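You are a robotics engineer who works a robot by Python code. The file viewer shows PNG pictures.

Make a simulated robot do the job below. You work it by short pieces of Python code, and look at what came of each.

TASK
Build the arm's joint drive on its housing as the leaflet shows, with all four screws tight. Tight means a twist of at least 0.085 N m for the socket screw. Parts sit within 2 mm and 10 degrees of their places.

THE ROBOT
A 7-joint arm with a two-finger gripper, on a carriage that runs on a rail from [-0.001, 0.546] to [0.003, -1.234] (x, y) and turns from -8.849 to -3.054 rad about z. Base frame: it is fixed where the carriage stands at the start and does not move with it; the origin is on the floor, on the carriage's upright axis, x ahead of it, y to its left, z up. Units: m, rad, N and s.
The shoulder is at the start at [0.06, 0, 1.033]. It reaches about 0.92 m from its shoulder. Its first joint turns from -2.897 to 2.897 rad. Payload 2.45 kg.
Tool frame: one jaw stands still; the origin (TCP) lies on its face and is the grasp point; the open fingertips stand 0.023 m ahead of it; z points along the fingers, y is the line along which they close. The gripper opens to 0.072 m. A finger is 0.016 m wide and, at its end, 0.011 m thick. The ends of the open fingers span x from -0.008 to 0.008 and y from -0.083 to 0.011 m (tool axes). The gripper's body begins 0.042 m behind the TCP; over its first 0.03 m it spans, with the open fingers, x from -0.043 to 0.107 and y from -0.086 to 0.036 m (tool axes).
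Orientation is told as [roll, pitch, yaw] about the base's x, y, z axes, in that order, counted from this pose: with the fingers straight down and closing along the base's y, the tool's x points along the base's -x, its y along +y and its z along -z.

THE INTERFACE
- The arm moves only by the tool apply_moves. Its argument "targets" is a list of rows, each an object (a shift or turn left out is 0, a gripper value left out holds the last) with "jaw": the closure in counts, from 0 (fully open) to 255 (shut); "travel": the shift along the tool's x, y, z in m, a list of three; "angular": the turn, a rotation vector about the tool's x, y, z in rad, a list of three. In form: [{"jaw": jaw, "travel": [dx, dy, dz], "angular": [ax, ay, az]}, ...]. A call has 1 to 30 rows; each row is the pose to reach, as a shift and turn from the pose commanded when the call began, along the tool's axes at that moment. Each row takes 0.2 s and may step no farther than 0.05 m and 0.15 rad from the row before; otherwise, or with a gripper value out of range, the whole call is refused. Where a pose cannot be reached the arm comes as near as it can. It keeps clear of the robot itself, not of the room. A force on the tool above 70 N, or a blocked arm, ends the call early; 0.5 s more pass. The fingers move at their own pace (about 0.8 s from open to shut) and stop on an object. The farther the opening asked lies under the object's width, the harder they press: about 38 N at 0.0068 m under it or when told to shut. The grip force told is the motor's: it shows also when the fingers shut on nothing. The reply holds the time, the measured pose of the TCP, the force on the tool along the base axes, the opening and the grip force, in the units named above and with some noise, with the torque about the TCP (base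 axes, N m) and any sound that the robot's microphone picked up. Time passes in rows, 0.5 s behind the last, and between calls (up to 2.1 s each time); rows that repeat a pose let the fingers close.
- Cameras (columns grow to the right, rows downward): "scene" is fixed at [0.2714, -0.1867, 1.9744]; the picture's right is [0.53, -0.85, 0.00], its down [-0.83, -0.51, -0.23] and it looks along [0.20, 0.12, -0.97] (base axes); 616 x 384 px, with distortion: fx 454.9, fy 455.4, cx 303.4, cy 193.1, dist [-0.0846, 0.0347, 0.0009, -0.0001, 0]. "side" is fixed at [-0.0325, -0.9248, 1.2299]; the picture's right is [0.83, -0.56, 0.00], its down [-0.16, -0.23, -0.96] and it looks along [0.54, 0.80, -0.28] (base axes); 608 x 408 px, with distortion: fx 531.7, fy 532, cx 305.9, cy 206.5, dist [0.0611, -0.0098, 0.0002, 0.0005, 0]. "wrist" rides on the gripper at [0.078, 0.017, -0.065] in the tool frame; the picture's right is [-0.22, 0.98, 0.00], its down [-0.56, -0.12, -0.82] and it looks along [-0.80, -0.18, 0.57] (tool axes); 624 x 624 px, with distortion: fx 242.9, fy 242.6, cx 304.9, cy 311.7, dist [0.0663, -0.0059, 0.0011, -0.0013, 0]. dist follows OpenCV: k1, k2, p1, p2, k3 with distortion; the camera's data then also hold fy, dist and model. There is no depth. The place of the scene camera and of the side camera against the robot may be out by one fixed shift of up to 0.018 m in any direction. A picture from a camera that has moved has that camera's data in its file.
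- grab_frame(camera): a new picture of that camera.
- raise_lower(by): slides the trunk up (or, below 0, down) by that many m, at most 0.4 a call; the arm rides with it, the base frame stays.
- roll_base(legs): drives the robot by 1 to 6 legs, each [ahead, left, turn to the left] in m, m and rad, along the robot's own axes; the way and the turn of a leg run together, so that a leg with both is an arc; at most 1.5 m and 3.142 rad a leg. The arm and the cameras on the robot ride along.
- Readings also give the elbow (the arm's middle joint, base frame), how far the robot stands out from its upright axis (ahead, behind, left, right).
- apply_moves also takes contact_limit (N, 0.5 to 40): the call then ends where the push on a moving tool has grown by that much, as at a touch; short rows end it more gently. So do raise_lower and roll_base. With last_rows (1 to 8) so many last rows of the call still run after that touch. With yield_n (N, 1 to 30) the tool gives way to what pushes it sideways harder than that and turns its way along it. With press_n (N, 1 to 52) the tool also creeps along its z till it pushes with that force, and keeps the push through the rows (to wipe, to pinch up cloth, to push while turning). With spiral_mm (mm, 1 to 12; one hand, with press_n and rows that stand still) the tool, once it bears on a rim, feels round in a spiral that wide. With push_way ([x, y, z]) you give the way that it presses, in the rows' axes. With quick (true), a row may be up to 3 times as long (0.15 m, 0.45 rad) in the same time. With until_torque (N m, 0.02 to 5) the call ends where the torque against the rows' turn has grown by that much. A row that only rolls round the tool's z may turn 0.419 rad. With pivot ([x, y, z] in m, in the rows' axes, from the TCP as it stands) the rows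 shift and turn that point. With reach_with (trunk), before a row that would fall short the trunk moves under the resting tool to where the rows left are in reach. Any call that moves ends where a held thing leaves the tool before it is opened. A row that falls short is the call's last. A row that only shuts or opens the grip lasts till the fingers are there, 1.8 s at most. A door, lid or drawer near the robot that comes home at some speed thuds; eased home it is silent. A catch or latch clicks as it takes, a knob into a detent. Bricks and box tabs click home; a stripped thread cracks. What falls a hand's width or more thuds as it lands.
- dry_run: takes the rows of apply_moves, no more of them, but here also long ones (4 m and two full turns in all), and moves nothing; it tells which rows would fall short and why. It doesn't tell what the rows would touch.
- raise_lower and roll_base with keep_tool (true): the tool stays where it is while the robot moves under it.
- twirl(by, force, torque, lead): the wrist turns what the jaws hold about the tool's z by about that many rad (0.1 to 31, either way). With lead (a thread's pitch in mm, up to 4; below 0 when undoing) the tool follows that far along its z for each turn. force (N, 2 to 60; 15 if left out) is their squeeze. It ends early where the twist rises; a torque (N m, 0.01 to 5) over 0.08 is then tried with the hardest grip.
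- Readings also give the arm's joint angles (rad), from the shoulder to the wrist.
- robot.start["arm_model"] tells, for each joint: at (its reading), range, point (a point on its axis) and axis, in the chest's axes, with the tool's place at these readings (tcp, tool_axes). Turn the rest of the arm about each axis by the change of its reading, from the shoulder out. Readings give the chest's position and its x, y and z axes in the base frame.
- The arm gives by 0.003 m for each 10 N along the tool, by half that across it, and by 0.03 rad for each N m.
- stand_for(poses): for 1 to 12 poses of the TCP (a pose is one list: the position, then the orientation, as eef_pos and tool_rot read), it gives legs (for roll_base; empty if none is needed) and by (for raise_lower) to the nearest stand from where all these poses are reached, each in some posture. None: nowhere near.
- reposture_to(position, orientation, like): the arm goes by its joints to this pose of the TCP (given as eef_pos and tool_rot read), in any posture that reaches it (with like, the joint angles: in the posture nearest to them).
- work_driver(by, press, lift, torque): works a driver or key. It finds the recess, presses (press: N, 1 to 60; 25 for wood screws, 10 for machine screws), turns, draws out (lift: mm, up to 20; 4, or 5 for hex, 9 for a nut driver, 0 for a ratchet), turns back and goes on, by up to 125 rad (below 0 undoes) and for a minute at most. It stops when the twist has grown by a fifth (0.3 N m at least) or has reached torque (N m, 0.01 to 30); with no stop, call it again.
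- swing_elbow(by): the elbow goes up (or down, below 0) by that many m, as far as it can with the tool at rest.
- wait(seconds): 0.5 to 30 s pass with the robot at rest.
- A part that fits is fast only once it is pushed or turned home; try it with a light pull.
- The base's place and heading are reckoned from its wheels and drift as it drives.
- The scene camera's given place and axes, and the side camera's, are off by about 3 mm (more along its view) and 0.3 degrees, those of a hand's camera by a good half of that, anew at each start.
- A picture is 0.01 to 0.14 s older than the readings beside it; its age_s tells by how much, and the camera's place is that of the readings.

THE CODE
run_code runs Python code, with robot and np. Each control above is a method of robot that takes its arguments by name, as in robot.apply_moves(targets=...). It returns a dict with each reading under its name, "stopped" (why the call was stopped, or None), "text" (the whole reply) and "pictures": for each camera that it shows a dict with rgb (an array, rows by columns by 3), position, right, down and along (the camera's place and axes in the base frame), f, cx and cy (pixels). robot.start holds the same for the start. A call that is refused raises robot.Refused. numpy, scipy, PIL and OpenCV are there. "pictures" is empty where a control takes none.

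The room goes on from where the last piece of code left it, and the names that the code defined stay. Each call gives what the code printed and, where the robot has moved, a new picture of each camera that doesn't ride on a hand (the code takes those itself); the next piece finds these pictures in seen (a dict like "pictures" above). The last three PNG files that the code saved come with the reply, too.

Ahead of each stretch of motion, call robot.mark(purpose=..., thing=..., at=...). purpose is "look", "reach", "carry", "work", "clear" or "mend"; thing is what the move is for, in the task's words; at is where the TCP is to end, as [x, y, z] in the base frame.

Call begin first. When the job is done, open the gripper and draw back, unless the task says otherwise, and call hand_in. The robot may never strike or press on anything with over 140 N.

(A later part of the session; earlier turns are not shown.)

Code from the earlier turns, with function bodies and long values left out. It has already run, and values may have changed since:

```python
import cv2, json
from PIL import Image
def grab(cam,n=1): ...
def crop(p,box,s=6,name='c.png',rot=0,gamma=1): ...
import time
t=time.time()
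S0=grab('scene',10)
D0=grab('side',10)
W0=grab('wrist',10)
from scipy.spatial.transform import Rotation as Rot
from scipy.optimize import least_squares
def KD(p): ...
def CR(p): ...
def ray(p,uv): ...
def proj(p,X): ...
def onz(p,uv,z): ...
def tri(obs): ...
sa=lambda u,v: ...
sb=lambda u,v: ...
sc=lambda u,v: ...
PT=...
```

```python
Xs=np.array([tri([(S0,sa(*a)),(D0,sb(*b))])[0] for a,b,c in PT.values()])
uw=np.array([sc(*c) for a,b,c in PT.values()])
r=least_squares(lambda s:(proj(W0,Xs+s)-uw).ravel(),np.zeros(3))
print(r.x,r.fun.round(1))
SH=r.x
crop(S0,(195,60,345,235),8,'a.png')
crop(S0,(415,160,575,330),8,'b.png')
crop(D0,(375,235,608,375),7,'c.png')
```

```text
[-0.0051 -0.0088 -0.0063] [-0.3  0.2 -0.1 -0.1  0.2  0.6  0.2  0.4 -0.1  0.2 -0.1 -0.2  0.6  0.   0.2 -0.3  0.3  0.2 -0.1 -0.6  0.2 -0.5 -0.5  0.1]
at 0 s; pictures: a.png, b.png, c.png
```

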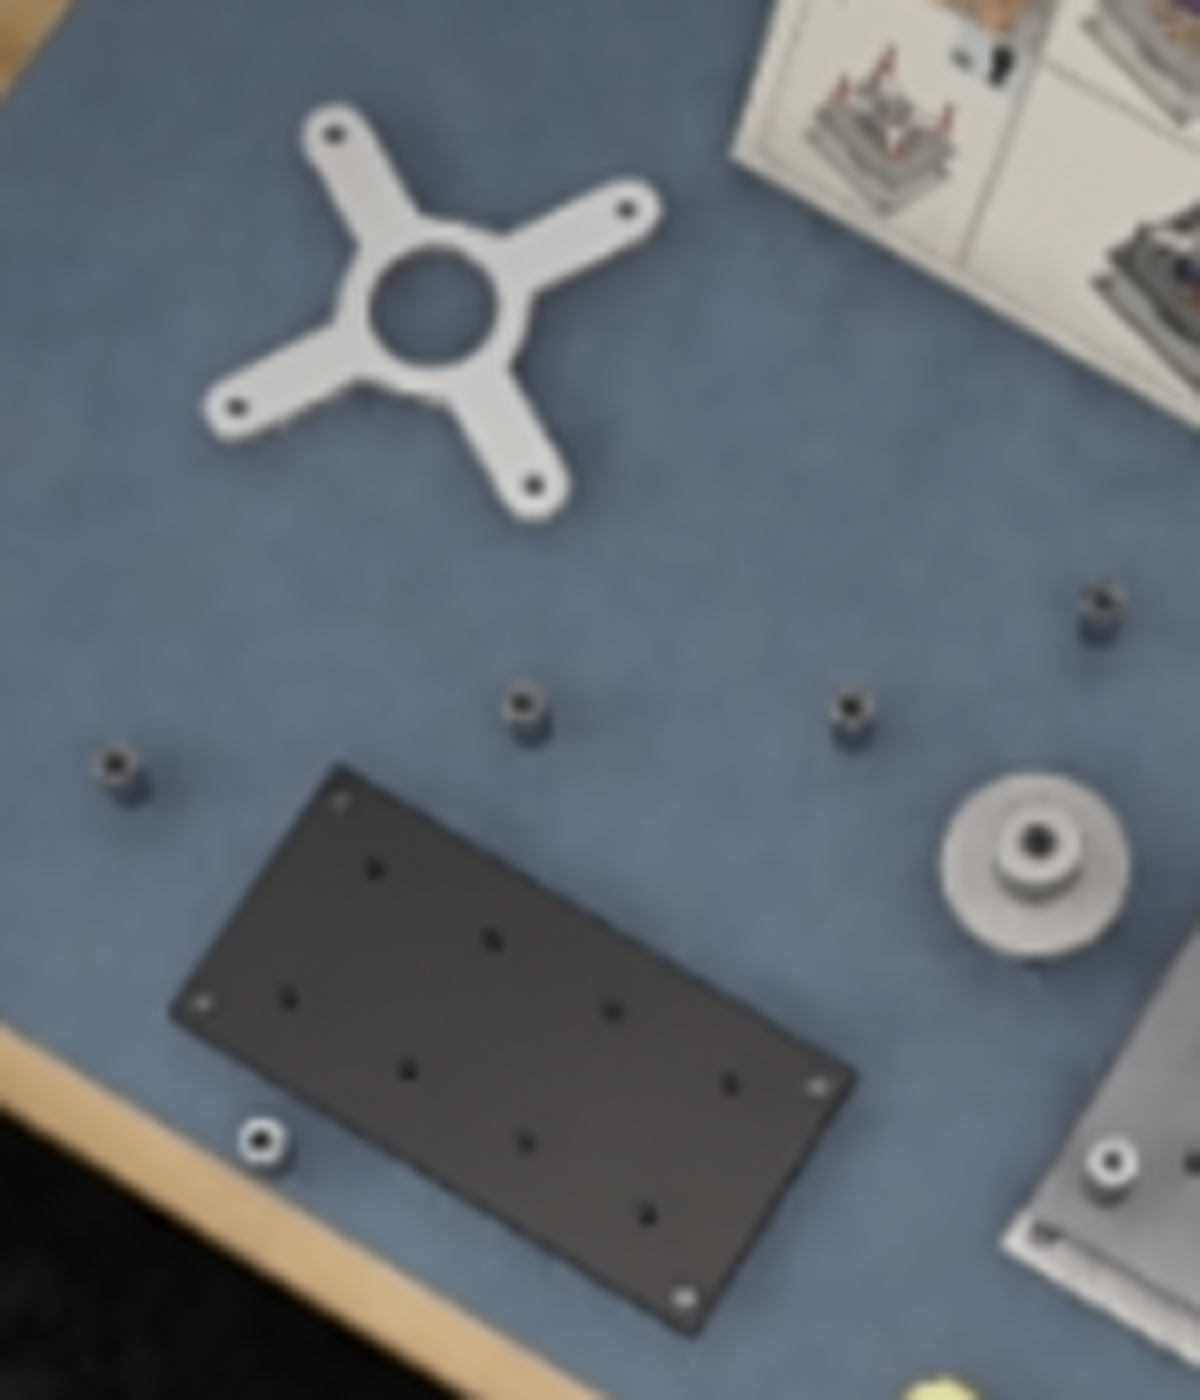

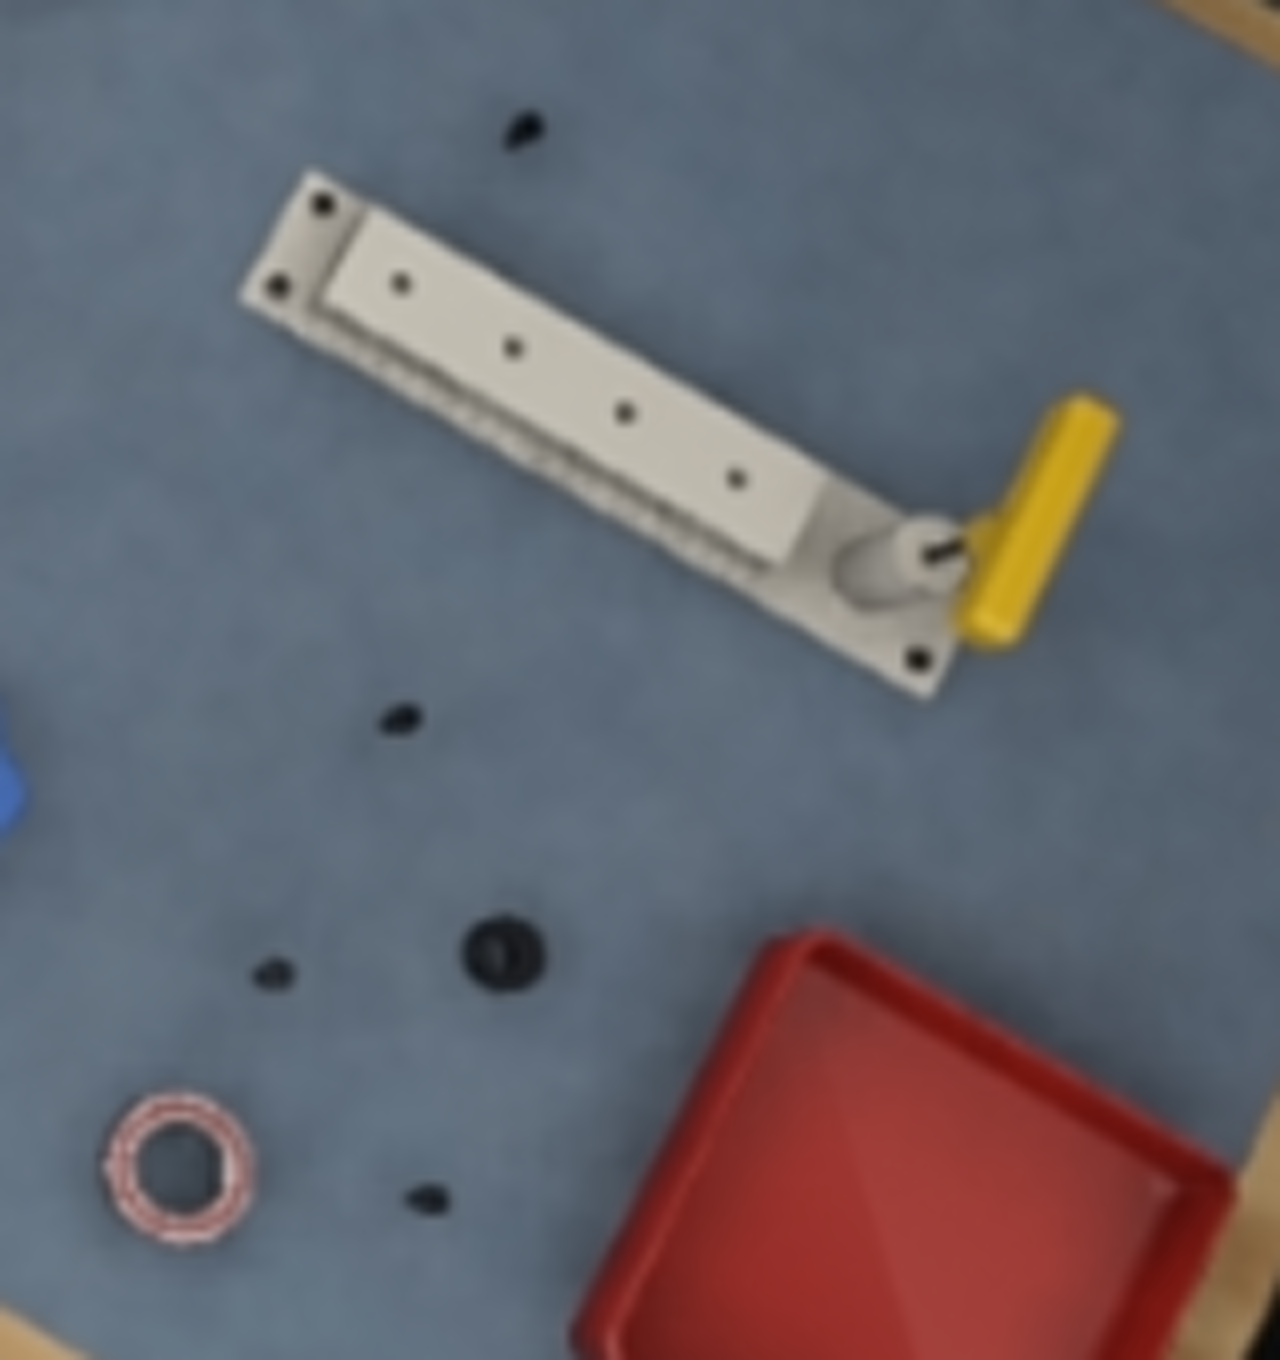

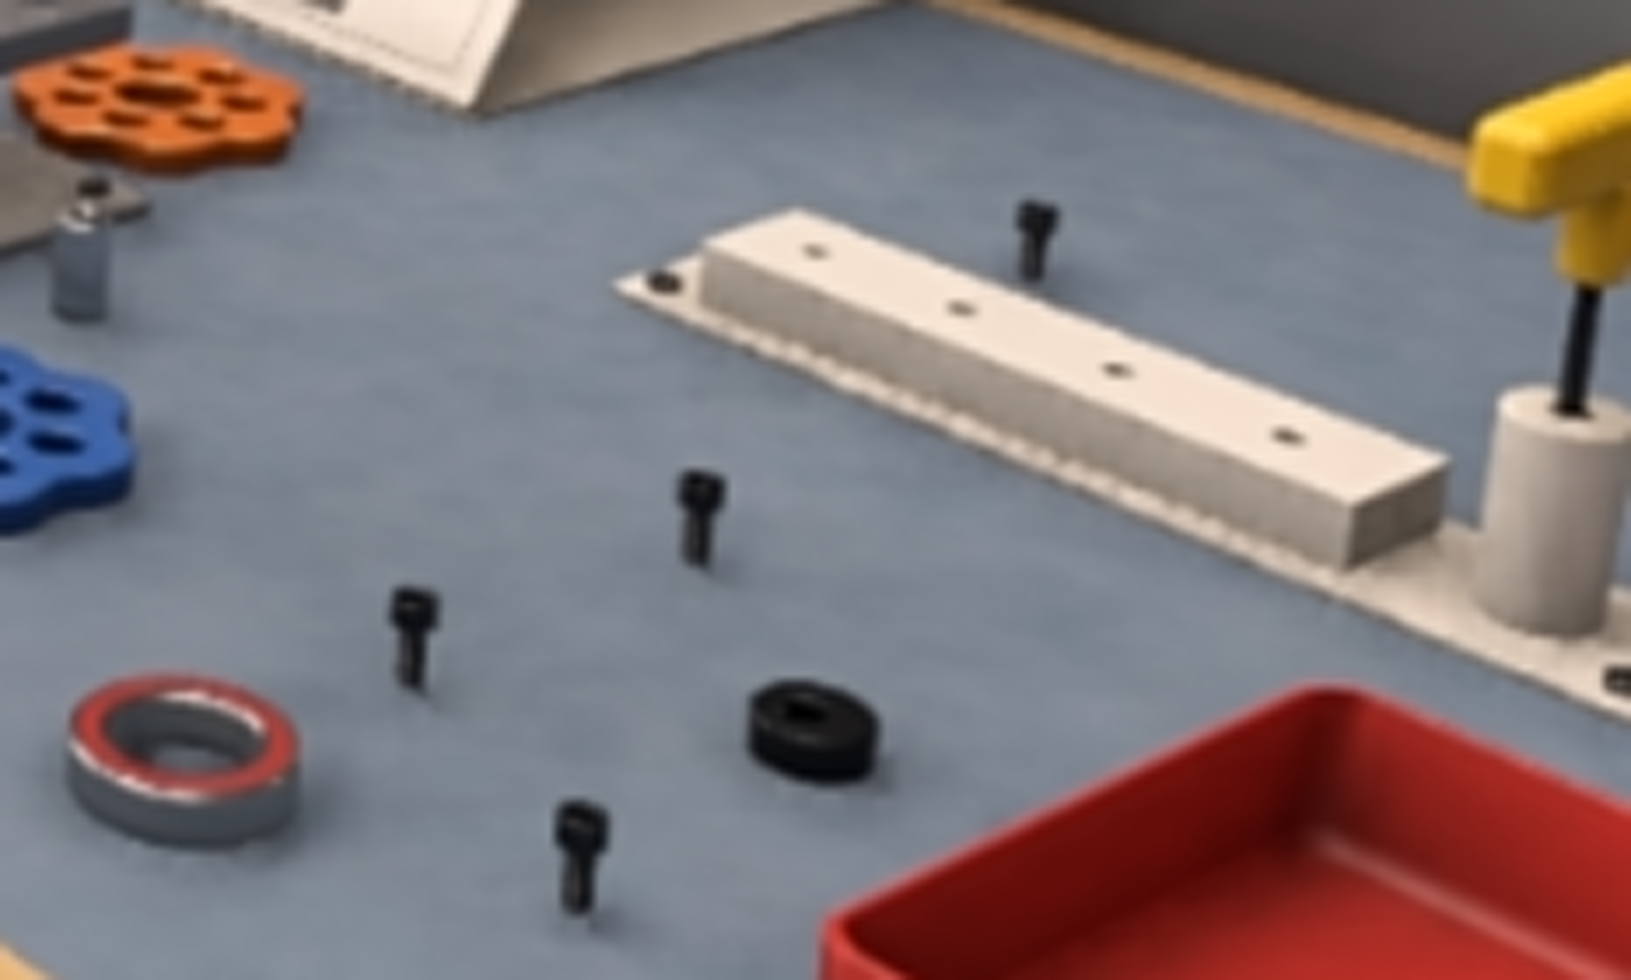

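```python
def shifted(p,s=None):
    q=dict(p); q['position']=np.array(p['position'])+(SH if s is None else s); return q
S=shifted(S0); D=shifted(D0)
def ortho(p,c,z,half,res,name=None,grid=None,gamma=1):
    # up = +x, left = +y
    hx,hy=(half,half) if np.isscalar(half) else half
    xs=c[0]+hx-(np.arange(int(round(2*hx/res)))+.5)*res; ys=c[1]+hy-(np.arange(int(round(2*hy/res)))+.5)*res
    Y,X=np.meshgrid(ys,xs)
    uv=proj(p,np.stack([X,Y,np.full_like(X,z)],-1)).astype(np.float32)
    im=cv2.remap(p['rgb'].astype(np.float32),uv[...,0],uv[...,1],cv2.INTER_CUBIC)
    im=(255*(np.clip(im,0,255)/255)**gamma).astype(np.uint8).copy()
    if grid:
        for x in np.arange(np.ceil((c[0]-hx)/grid),(c[0]+hx)/grid)*grid:
            v=int(round((c[0]+hx-x)/res-.5)); im[max(v,0):v+1,:]=im[max(v,0):v+1,:]*0.6+np.array([0,100,0]); cv2.putText(im,'%.3f'%x,(2,v-2),0,0.45,(255,255,0),1)
        for y in np.arange(np.ceil((c[1]-hy)/grid),(c[1]+hy)/grid)*grid:
            u=int(round((c[1]+hy-y)/res-.5)); im[:,max(u,0):u+1]=im[:,max(u,0):u+1]*0.6+np.array([0,100,0]); cv2.putText(im,'%.3f'%y,(u+2,12),0,0.45,(255,255,0),1)
    if name: Image.fromarray(im).save(name)
    return im
s1=lambda u,v:np.array([195+(u+.5)/8-.5,60+(v+.5)/8-.5])
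s2=lambda u,v:np.array([415+(u+.5)/8-.5,160+(v+.5)/8-.5])
d2=lambda u,v:np.array([375+(u+.5)/7-.5,235+(v+.5)/7-.5])
d3=lambda u,v:np.array([(u+.5)/3-.5,(v+.5)/3-.5])
L={'R_a':(s1(115,764),d3(622,621)),'R_b':(s1(523,703),d3(779,634)),'R_c':(s1(261,1140),d3(583,676)),
'cover':(s1(433,305),sb(275,100)),'orange':(sa(879,462),sb(1373,525)),'brass':(sa(158,1053),sb(166,645)),'black':(s2(506,953),d2(813,712)),'bear':(s2(181,1167),d2(184,732)),
'sc1':(s2(529,125),d2(1038,207)),'sc2':(s2(407,717),d2(702,480)),'sc3':(s2(279,974),d2(415,598)),'sc4':(s2(435,1199),d2(582,813)),'keyhole':(s2(931,554),d2(1574,409)),'h1':(s2(401,283),d2(816,251)),'h4':(s2(737,478),d2(1288,435))}
for k,(a,b) in L.items(): print(k,tri([(S,a),(D,b)]))
for k,(a,b,c) in PT.items(): print(k,tri([(S,sa(*a)),(D,sb(*b)),(W0,sc(*c))]))
print('R_d',tri([(S,s1(851,706)),(W0,sc(126,386))])); print('R_e',tri([(S,s1(1102,599)),(W0,sc(423,208))]))
print('shaft',tri([(S,sa(620,702)),(W0,sc(762,212))]))
for a,c in [((571,551),(679,186)),((702,570),(811,146)),((785,670),(915,156)),((771,805),(947,215)),((665,879),(880,299)),((533,860),(740,358)),((452,753),(615,342)),((468,626),(598,268))]:
    print('pin',tri([(S,sa(*a)),(W0,sc(*c))]))
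for a,b in [((1030,1106),(930,1160)),((80,557),(68,820)),((1472,455),(1370,184))]:
    print('leaflet',tri([(S,np.array([275+(a[0]+.5)/7-.5,(a[1]+.5)/7-.5])),(D,np.array([310+(b[0]+.5)/7-.5,85+(b[1]+.5)/7-.5]))]))
ortho(S,(0.62,-0.2),0.85,(0.32,0.6),0.00065,'a.png',grid=0.1);
```

```text
R_a (array([0.4446, 0.1975, 0.8713]), [array([-0.2,  0.1]), array([ 0.2, -0. ])])
R_b (array([0.5298, 0.0981, 0.871 ]), [array([-0.1,  0.1]), array([ 0.2, -0. ])])
R_c (array([0.3678, 0.0902, 0.8693]), [array([-0.3,  0.2]), array([ 0.4, -0. ])])
cover (array([0.635 , 0.2044, 0.8546]), [array([-0.1,  0.1]), array([ 0.1, -0. ])])
orange (array([ 0.6603, -0.2192,  0.8524]), [array([ 0.1, -0. ]), array([-0.2,  0. ])])
brass (array([ 0.4081, -0.1325,  0.8524]), [array([-0.2,  0.1]), array([ 0.2, -0. ])])
black (array([ 0.534 , -0.5337,  0.8501]), [array([ 0.3, -0.1]), array([-0.6,  0.1])])
bear (array([ 0.4243, -0.4763,  0.853 ]), [array([-0.,  0.]), array([ 0., -0.])])
sc1 (array([ 0.7681, -0.4187,  0.8621]), [array([ 0.4, -0.1]), array([-0.6,  0.2])])
sc2 (array([ 0.5788, -0.4708,  0.8609]), [array([ 0.1, -0. ]), array([-0.2,  0. ])])
sc3 (array([ 0.4893, -0.4732,  0.8605]), [array([ 0.1, -0. ]), array([-0.2,  0.1])])
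sc4 (array([ 0.455 , -0.545 ,  0.8604]), [array([ 0., -0.]), array([-0.1,  0. ])])
keyhole (array([ 0.7011, -0.5816,  0.8896]), [array([ 0.7, -0.1]), array([-1.3,  0.4])])
h1 (array([ 0.6995, -0.4064,  0.8621]), [array([ 0.2, -0.1]), array([-0.3,  0.1])])
h4 (array([ 0.7003, -0.5266,  0.8618]), [array([ 0.2, -0. ]), array([-0.4,  0.1])])
A (array([ 0.4864, -0.141 ,  0.9391]), [array([-0.1, -0. ]), array([-0.1,  0. ]), array([-0.2,  0.2])])
B (array([ 0.4874, -0.2445,  0.9388]), [array([ 0., -0.]), array([-0. , -0.1]), array([-0.1, -0.1])])
C (array([ 0.5906, -0.2444,  0.938 ]), [array([-0. ,  0.1]), array([-0.1,  0.3]), array([0.1, 0.3])])
D (array([ 0.5903, -0.1404,  0.9382]), [array([0., 0.]), array([-0.1,  0.2]), array([0.1, 0.2])])
rw (array([ 0.398 , -0.2221,  0.8754]), [array([-0.2,  0.1]), array([0.1, 0. ]), array([-0.1,  0.2])])
r2 (array([ 0.4317, -0.2662,  0.8685]), [array([-0.1,  0. ]), array([ 0.2, -0.1]), array([-0.1, -0.1])])
r3 (array([ 0.5552, -0.303 ,  0.8688]), [array([0. , 0.2]), array([0.3, 0.1]), array([0.3, 0. ])])
hub (array([ 0.5693, -0.0679,  0.8979]), [array([-0.,  0.]), array([ 0.2, -0.1]), array([ 0.2, -0.2])])
blue (array([ 0.4808, -0.3455,  0.8512]), [array([0. , 0.1]), array([0. , 0.1]), array([0.2, 0.1])])
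baseA (array([ 0.4653, -0.1192,  0.8464]), [array([-0.3,  0.1]), array([ 0.7, -0.3]), array([-0. , -0.4])])
baseB (array([ 0.4658, -0.2669,  0.8462]), [array([0.1, 0. ]), array([ 0.2, -0.1]), array([ 0.1, -0.3])])
wash (array([ 0.3959, -0.2144,  0.8468]), [array([-0.2, -0. ]), array([ 0. , -0.1]), array([-0.3,  0.1])])
R_d (array([0.5846, 0.0088, 0.87  ]), [array([ 0.1, -0. ]), array([ 0.1, -0.1])])
R_e (array([ 0.6583, -0.0401,  0.8679]), [array([ 0., -0.]), array([ 0., -0.])])
shaft (array([ 0.5378, -0.1917,  0.9393]), [array([0.1, 0. ]), array([ 0.1, -0.1])])
pin (array([ 0.5688, -0.1602,  0.9292]), [array([0.1, 0. ]), array([ 0.1, -0. ])])
pin (array([ 0.5835, -0.1926,  0.927 ]), [array([0.3, 0. ]), array([ 0.3, -0.2])])
pin (array([ 0.5715, -0.2244,  0.9268]), [array([0.2, 0. ]), array([ 0.3, -0.1])])
pin (array([ 0.5373, -0.2386,  0.9293]), [array([0., 0.]), array([ 0., -0.])])
pin (array([ 0.5061, -0.2247,  0.9283]), [array([-0., -0.]), array([-0.,  0.])])
pin (array([ 0.4925, -0.1929,  0.9276]), [array([-0.2,  0. ]), array([-0.2,  0.1])])
pin (array([ 0.5056, -0.1606,  0.9282]), [array([-0.2,  0. ]), array([-0.3,  0.2])])
pin (array([ 0.5374, -0.1473,  0.9279]), [array([ 0., -0.]), array([ 0., -0.])])
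leaflet (array([ 0.7348, -0.2676,  0.8469]), [array([ 0.2, -0.1]), array([-0.3,  0.1])])
leaflet (array([0.736 , 0.1507, 0.8484]), [array([ 0., -0.]), array([-0.,  0.])])
leaflet (array([ 0.8819, -0.2692,  1.1082]), [array([ 0.4, -0.1]), array([-0.5,  0.2])])
at 0 s; pictures: a.png
```

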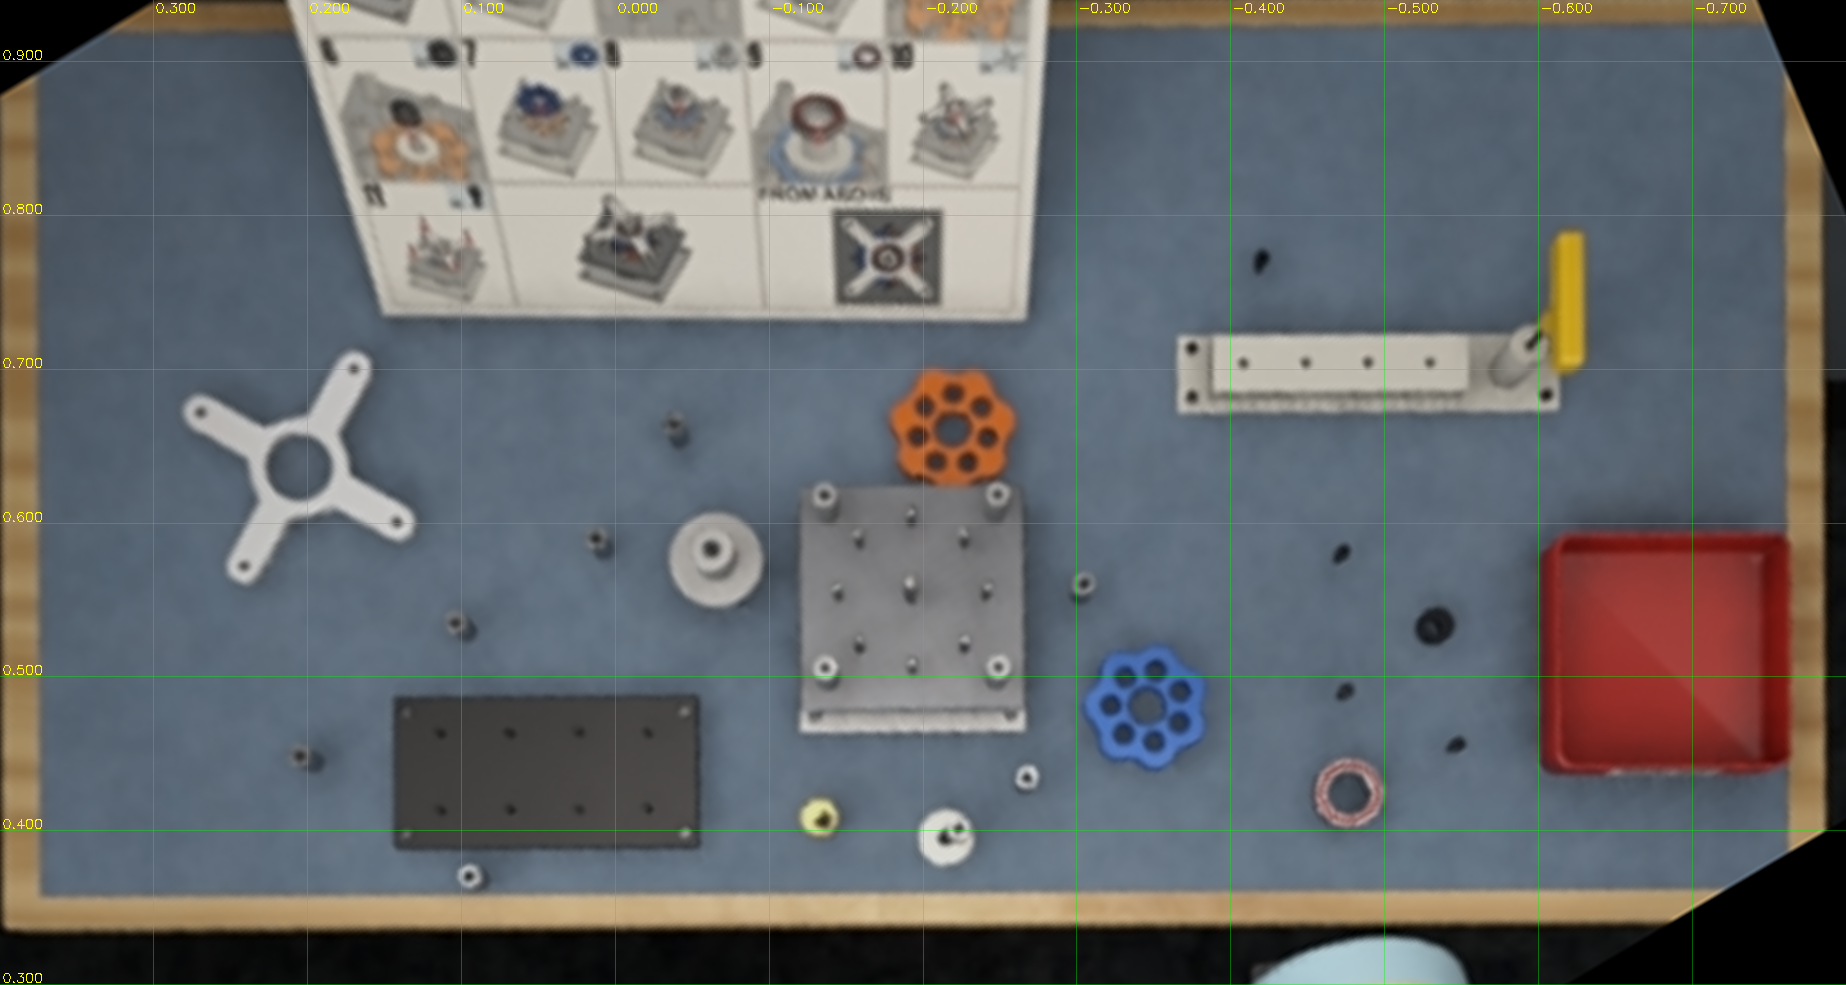

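```python
R0=np.diag([-1.,1,-1])
def Rtool(rpy): return Rot.from_euler('xyz',rpy).as_matrix()@R0
st=robot.start
P0=np.array(st['eef_pos']); RT0=Rtool(st['tool_rot'])
def boxlines(lo,hi):
    c=np.array([[x,y,z] for x in (lo[0],hi[0]) for y in (lo[1],hi[1]) for z in (lo[2],hi[2])])
    return [(c[i],c[j]) for i in range(8) for j in range(i) if bin(i^j).count('1')==1]
def overlay(p,box,s,polys,name,rot=0,gamma=1):
    im=crop(p,box,s,None,gamma=gamma).copy()
    for pts,col in polys:
        uv=(proj(p,np.array(pts))-np.array(box[:2])+.5)*s-.5
        if len(uv)==1: cv2.circle(im,tuple(np.round(uv[0]*16).astype(int).tolist()),32,col,-1,cv2.LINE_AA,4)
        else: cv2.polylines(im,[np.round(uv*16).astype(np.int32)],False,col,1,cv2.LINE_AA,4)
    if rot: im=np.ascontiguousarray(np.rot90(im,rot))
    if name: Image.fromarray(im).save(name)
    return im
def tb(lo,hi,col,P=P0,R=RT0): return [(np.linspace(P+R@a,P+R@b,10),col) for a,b in boxlines(lo,hi)]
pl=tb((-.043,-.086,-.072),(.107,.036,-.042),(0,255,0))+tb((-.008,0,-.042),(.008,.011,.023),(255,255,0))+tb((-.008,-.083,-.042),(.008,-.072,.023),(255,255,0))
overlay(D,(115,0,325,150),7,pl,'a.png',gamma=0.7)
overlay(W0,(0,200,624,624),2,pl[12:],'b.png',gamma=0.7)
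for nm,pos in {'black':(0.534,-0.5227,0.868),'sc1':(0.768,-0.4187,0.878),'key':(0.70,-0.57,0.96),'cover':(0.635,0.2044,0.868),'orange':(0.66,-0.19,0.868),'sc2':(0.579,-0.47,0.878),'sc4':(0.455,-0.545,0.878),'Re':(0.658,-0.03,0.88)}.items():
    r=robot.stand_for(poses=[list(pos)+[0,0,0]]); print(nm,r['text'])
```

```text
black legs: [[0.0005, -0.2226, 0.0]]
by: 0.0
sc1 legs: None
by: None
key legs: [[0.0013, -0.5226, 0.0]]
by: 0.0
cover legs: [[-0.0002, 0.0774, 0.0]]
by: 0.0
orange legs: [[0.0004, -0.1476, 0.0]]
by: 0.0
sc2 legs: [[0.0005, -0.2226, 0.0]]
by: 0.0
sc4 legs: [[0.0004, -0.1476, 0.0]]
by: 0.0
Re legs: []
by: 0.0
at 0 s; pictures: scene, side, a.png, b.png
```

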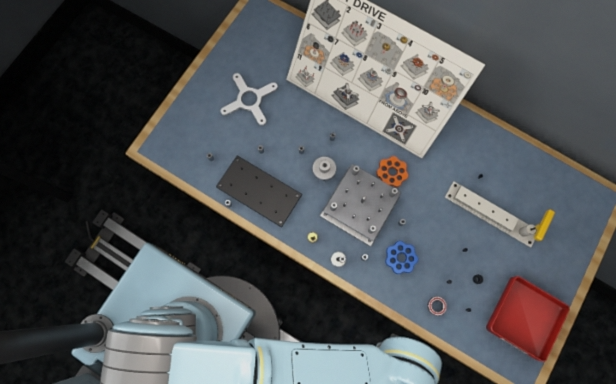

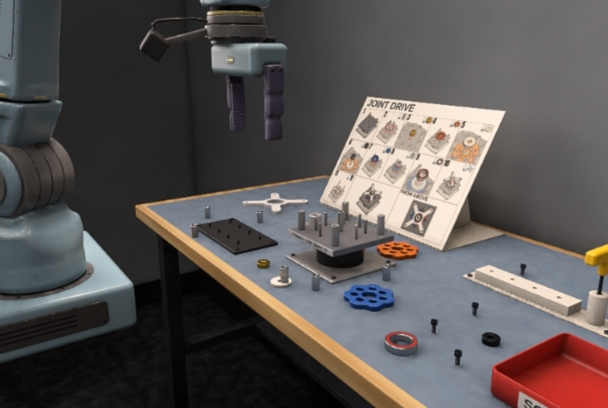

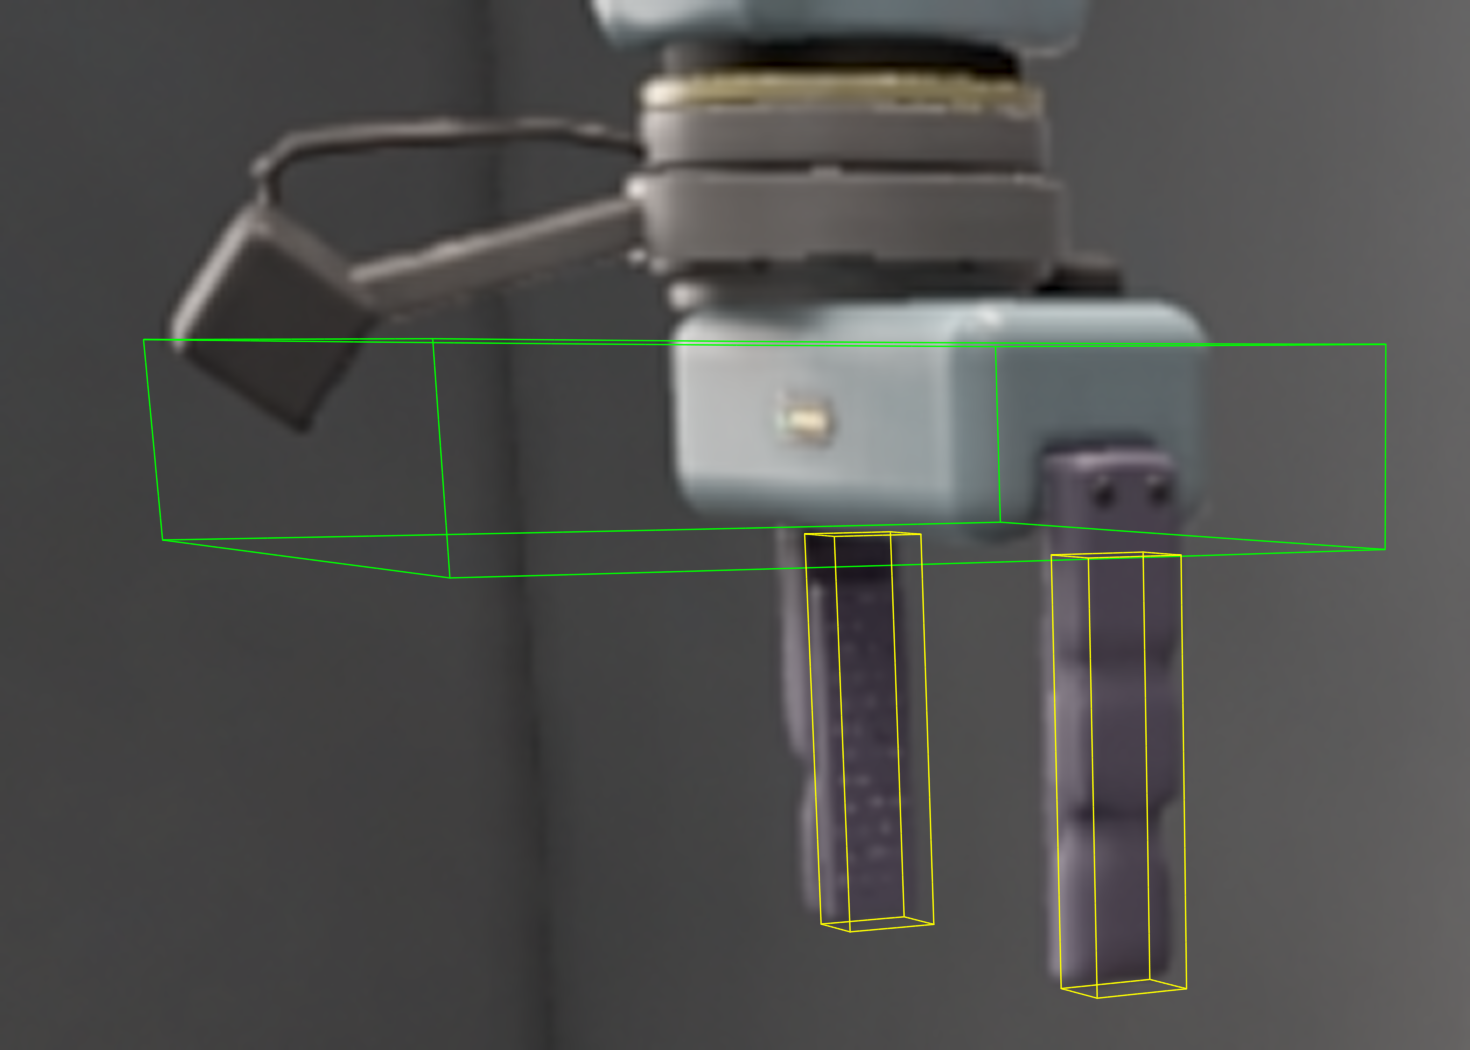

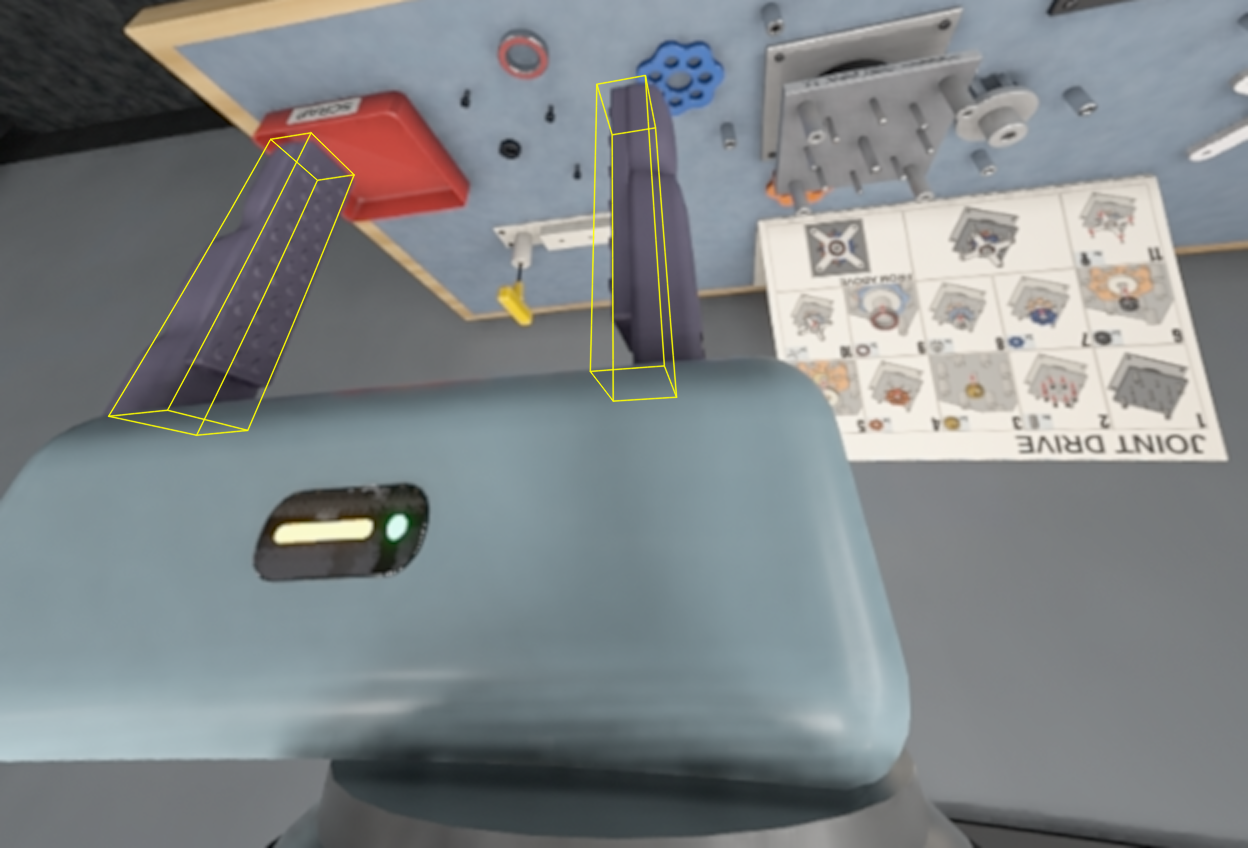

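```python
for i in range(4):
    w=robot.grab_frame(camera='wrist'); p=w['pictures']['wrist']; print(w['taken'] if i==0 else '',w['text'] if i==0 else '',p['position'],p['right'],p['along'],p['age_s'])
AM=st['arm_model']
def fk(q):
    R=np.eye(3); t=np.zeros(3); pts=[]
    for i in range(7):
        a=np.array(AM['axis'][i]); a/=np.linalg.norm(a); c=np.array(AM['point'][i])
        pts.append(R@c+t)
        Ri=Rot.from_rotvec(a*(q[i]-AM['at'][i])).as_matrix(); ti=c-Ri@c
        t=R@ti+t; R=R@Ri
    return R@np.array(AM['tcp'])+t, R@np.array(AM['tool_axes']).T, np.array(pts)
LO=np.array(AM['range'])[:,0]; HI=np.array(AM['range'])[:,1]
def ik(P,R,q0,chest):
    def f(q):
        p,r,_=fk(q); return np.r_[(p+chest-P)*10,Rot.from_matrix(r@R.T).as_rotvec(),0.002*(q-q0)]
    s=least_squares(f,np.clip(q0,LO+1e-3,HI-1e-3),bounds=(LO,HI)); return s.x,np.linalg.norm(s.fun[:6])
q0=np.array(AM['at'])
for cy in (0,-0.2,-0.4):
  for nm,pos in {'hous':(0.5385,-0.19,0.93),'black':(0.534,-0.5227,0.868),'sc1':(0.768,-0.4187,0.878),'key':(0.70,-0.57,0.96),'cover':(0.635,0.2044,0.868),'orange':(0.66,-0.19,0.868),'Ra':(0.445,0.2,0.88),'Rc':(0.368,0.09,0.88)}.items():
    q,e=ik(np.array(pos),R0,q0,np.array([0,cy,1.033])); print(cy,nm,q.round(2),round(e,3))
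r=robot.dry_run(targets=[{'travel':[-0.176,0.1,0.2]}]); print(r['text'])
```

```text
taken [ 0.1783 -0.3433  1.2191] [0.2174 0.976  0.0004] [ 0.8001 -0.178  -0.5728] 0.044
  [ 0.1783 -0.3433  1.2191] [0.2174 0.976  0.0004] [ 0.8001 -0.178  -0.5728] 0.044
  [ 0.1783 -0.3433  1.2191] [0.2174 0.976  0.0004] [ 0.8001 -0.178  -0.5728] 0.044
  [ 0.1783 -0.3433  1.2191] [0.2174 0.976  0.0004] [ 0.8001 -0.178  -0.5728] 0.044
0 hous [ 0.31  0.65 -0.1   1.79 -0.12  0.82 -0.67] 0.0
0 black [ 0.81  1.21 -0.08  0.77 -0.31  1.38 -1.26] 0.0
0 sc1 [ 0.53  1.46 -0.01  0.21 -0.35  1.29 -0.9 ] 0.435
0 key [ 0.73  1.37 -0.02  0.21 -0.3   1.19 -1.06] 0.639
0 cover [-0.43  0.94 -0.16  1.4  -0.08  0.96 -0.04] 0.0
0 orange [ 0.25  0.98 -0.11  1.3  -0.16  1.02 -0.66] 0.0
0 Ra [-0.66  0.63 -0.24  2.1   0.2   0.51  0.04] 0.0
0 Rc [-0.45  0.5  -0.2   2.47  0.43  0.24 -0.26] 0.0
-0.2 hous [-0.11  0.59 -0.12  1.92 -0.08  0.74 -0.27] 0.0
-0.2 black [ 0.54  0.86 -0.09  1.57 -0.11  0.83 -0.9 ] 0.0
-0.2 sc1 [ 0.29  1.44 -0.13  0.21 -0.42  1.76 -0.86] 0.036
-0.2 key [ 0.51  1.33 -0.13  0.21 -0.47  1.88 -1.14] 0.064
-0.2 cover [-0.66  1.2  -0.14  0.8  -0.24  1.36  0.17] 0.0
-0.2 orange [-0.1   0.91 -0.14  1.45 -0.09  0.92 -0.34] 0.0
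-0.2 Ra [-0.95  0.82 -0.22  1.65  0.03  0.82  0.39] 0.0
-0.2 Rc [-0.97  0.62 -0.27  2.14  0.26  0.5   0.26] 0.0
-0.4 hous [-0.5   0.67 -0.13  1.76 -0.1   0.84  0.09] 0.0
-0.4 black [ 0.15  0.73 -0.14  1.91  0.04  0.61 -0.58] 0.0
-0.4 sc1 [-0.01  1.21 -0.11  0.74 -0.29  1.42 -0.48] 0.0
-0.4 key [ 0.22  0.95 -0.09  1.05 -0.3   1.36 -0.69] 0.0
-0.4 cover [-0.81  1.48 -0.02  0.21 -0.31  1.21  0.47] 0.495
-0.4 orange [-0.42  0.99 -0.15  1.26 -0.12  1.05 -0.05] 0.0
-0.4 Ra [-1.05  1.23 -0.15  0.69 -0.27  1.46  0.52] 0.0
-0.4 Rc [-1.15  0.86 -0.22  1.54  0.01  0.89  0.59] 0.0
every row is in reach
at 0 s; pictures: scene, side
```

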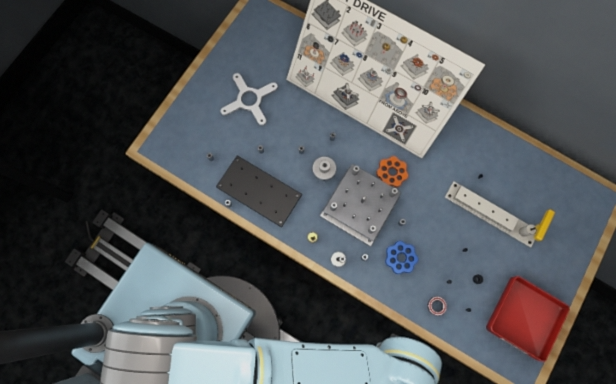

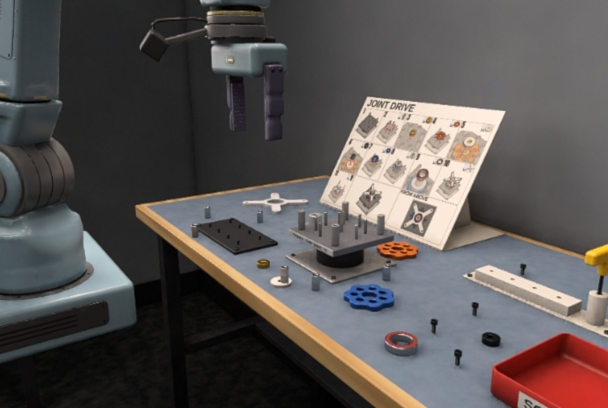

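```python
Pt0=np.array(AM['tcp'])+[0,0,1.033]; Rt0=np.array(AM['tool_axes']).T
u_,s_,vt_=np.linalg.svd(Rt0); Rt0=u_@vt_
CAMP=Rt0.T@(W0['position']-Pt0); CAMR=CR(W0)@Rt0
print(CAMP,CAMR)
pl=tb((-.008,0,-.03),(.008,.011,.023),(255,255,0),Pt0,Rt0)+tb((-.008,-.083,-.03),(.008,-.072,.023),(255,255,0),Pt0,Rt0)
a=overlay(W0,(280,225,370,395),7,pl,None,gamma=0.55); b=crop(W0,(280,225,370,395),7,None,gamma=0.55)
Image.fromarray(np.hstack([a,b])).save('a.png')
a=overlay(W0,(60,255,190,420),7,pl,None,gamma=0.55); b=crop(W0,(60,255,190,420),7,None,gamma=0.55)
Image.fromarray(np.hstack([a,b])).save('b.png')
```

```text
[ 0.0776  0.0175 -0.0654] [[-0.2174  0.9761 -0.0003]
 [-0.5595 -0.1249 -0.8194]
 [-0.7998 -0.178   0.5733]]
at 0 s; pictures: a.png, b.png
```

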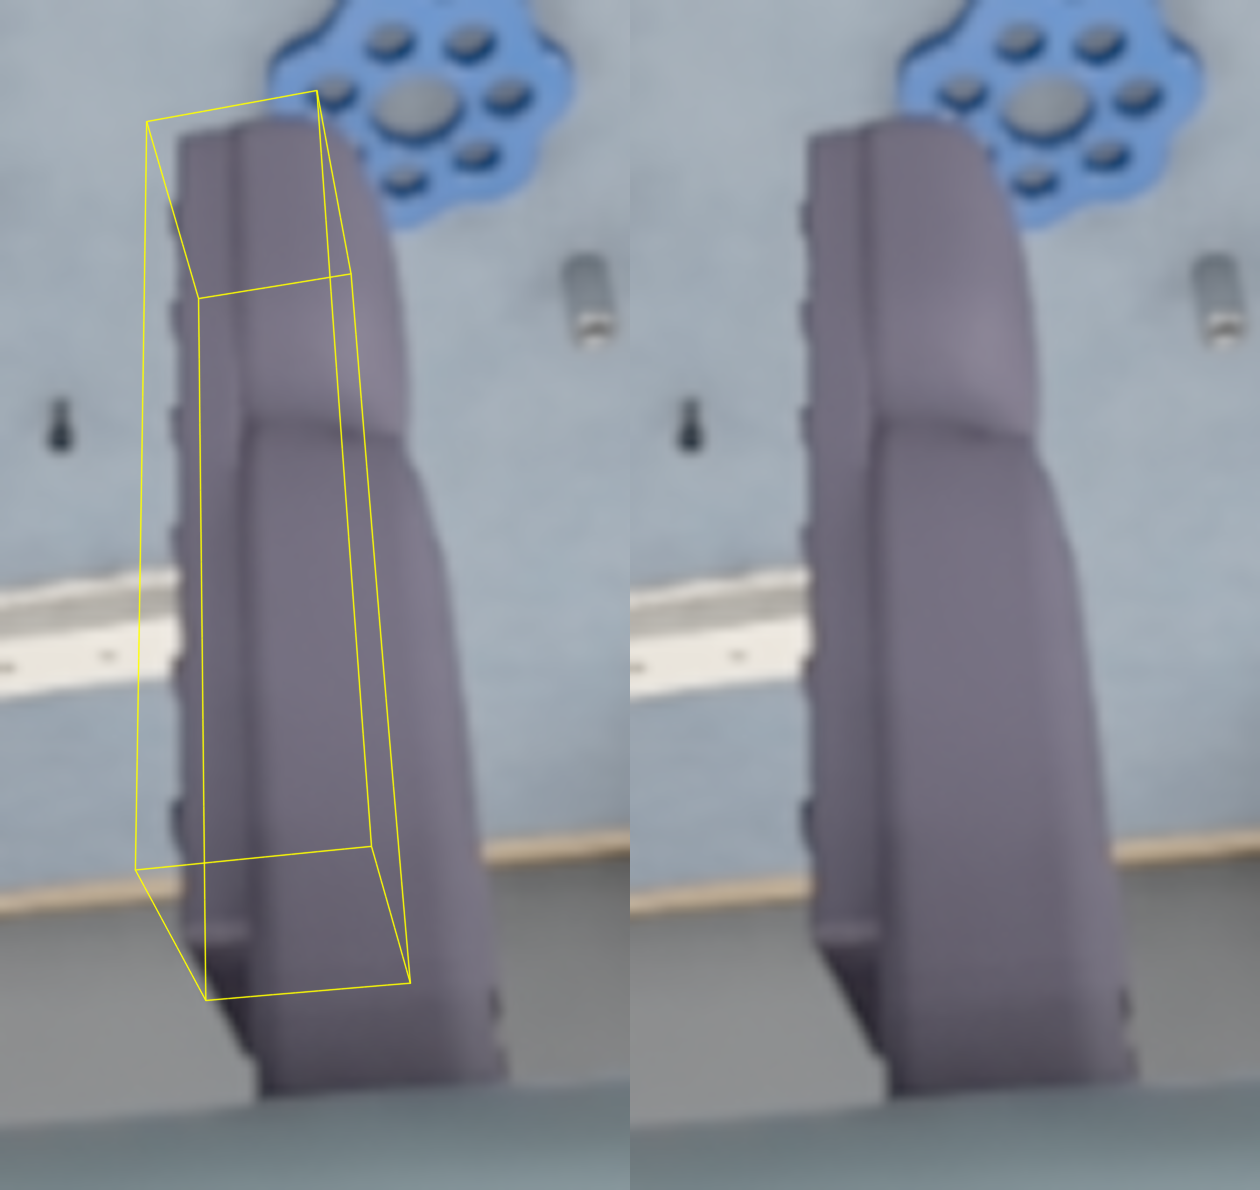

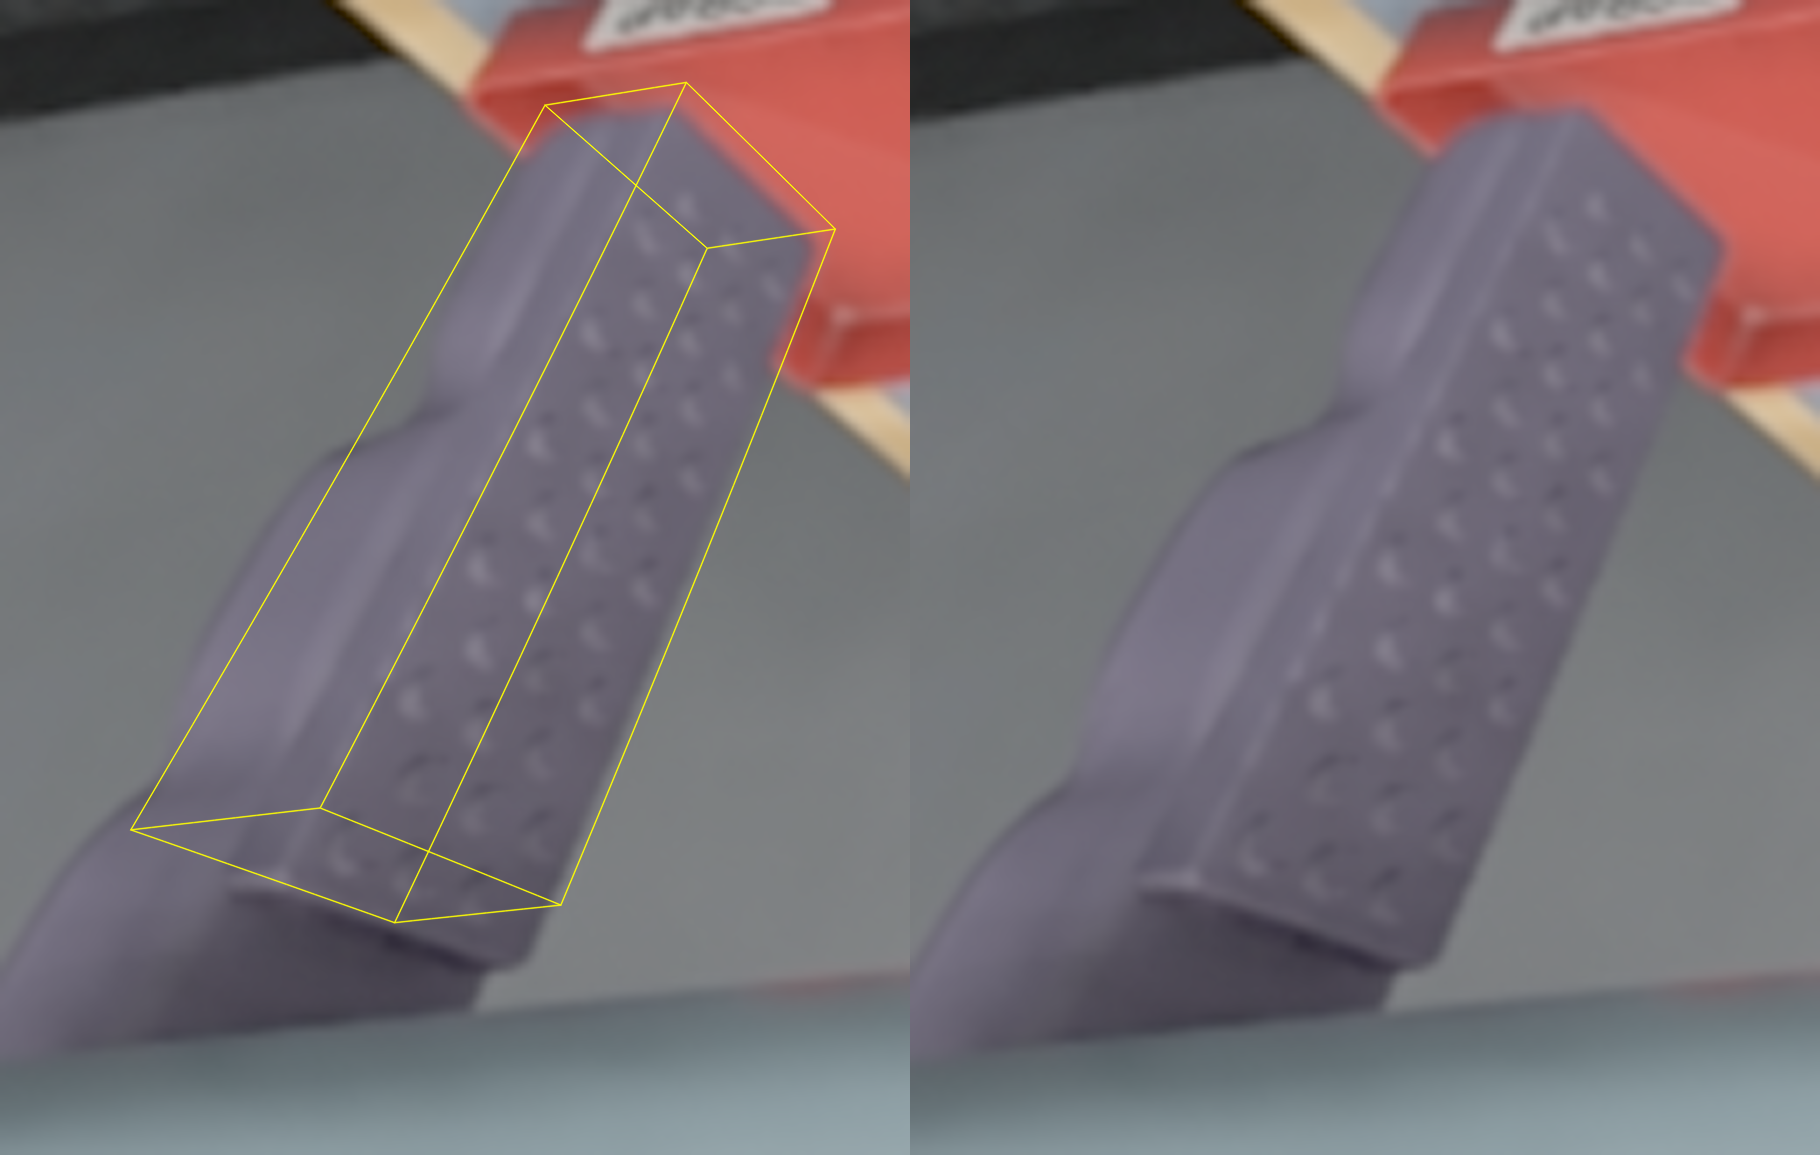

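```python
fa=lambda u,v:np.array([280+(u+.5)/7-.5,225+(v+.5)/7-.5]); fb=lambda u,v:np.array([60+(u+.5)/7-.5,255+(v+.5)/7-.5])
FO=np.array([fa(178,134),fa(183,938),fb(675,100),fb(820,243),fb(278,884),fb(528,968)])
def toolcam(d=np.zeros(3),rv=np.zeros(3)):
    M=CAMR@Rot.from_rotvec(rv).as_matrix().T
    q=dict(W0); q.update(position=CAMP+d,right=M[0],down=M[1],along=M[2]); return q
def fres(x,rv=np.zeros(3)):
    zt=x[3]; hw=x[4]; w=x[5]
    X=np.array([[hw,0,.023],[hw,0,zt],[hw,-w,.023],[-hw,-w,.023],[hw,-w,zt],[-hw,-w,zt]])
    return np.r_[(proj(toolcam(x[:3],rv),X)-FO).ravel(),(hw-.008)/0.0005,(w-.072)/0.0005]
r=least_squares(fres,[0,0,0,-.03,.008,.072],x_scale=0.001); print(r.x*1000,r.fun.round(1))
r2_=least_squares(lambda x:np.r_[fres(x[:6],x[6:]),x[6:]/0.003*0.5],[0,0,0,-.03,.008,.072,0,0,0],x_scale=0.001); print(r2_.x*1000,r2_.fun.round(1))
```

```text
[ -2.61    -2.7065   4.5613 -30.218    7.6547  72.0367] [ 0.3 -0.1 -0.2  0.4 -0.2  0.   0.5  0.2 -0.1 -0.6 -0.2  0.1 -0.7  0.1]
[ -2.4871  -2.8064   4.4074 -30.2908   7.6479  72.0374  -1.7807  -0.5754  -0.5814] [ 0.1 -0.2 -0.1  0.2 -0.3  0.1  0.4  0.2  0.1 -0.4 -0.1  0.2 -0.7  0.1 -0.3 -0.1 -0.1]
at 0 s; pictures: none, as the robot has not moved
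```

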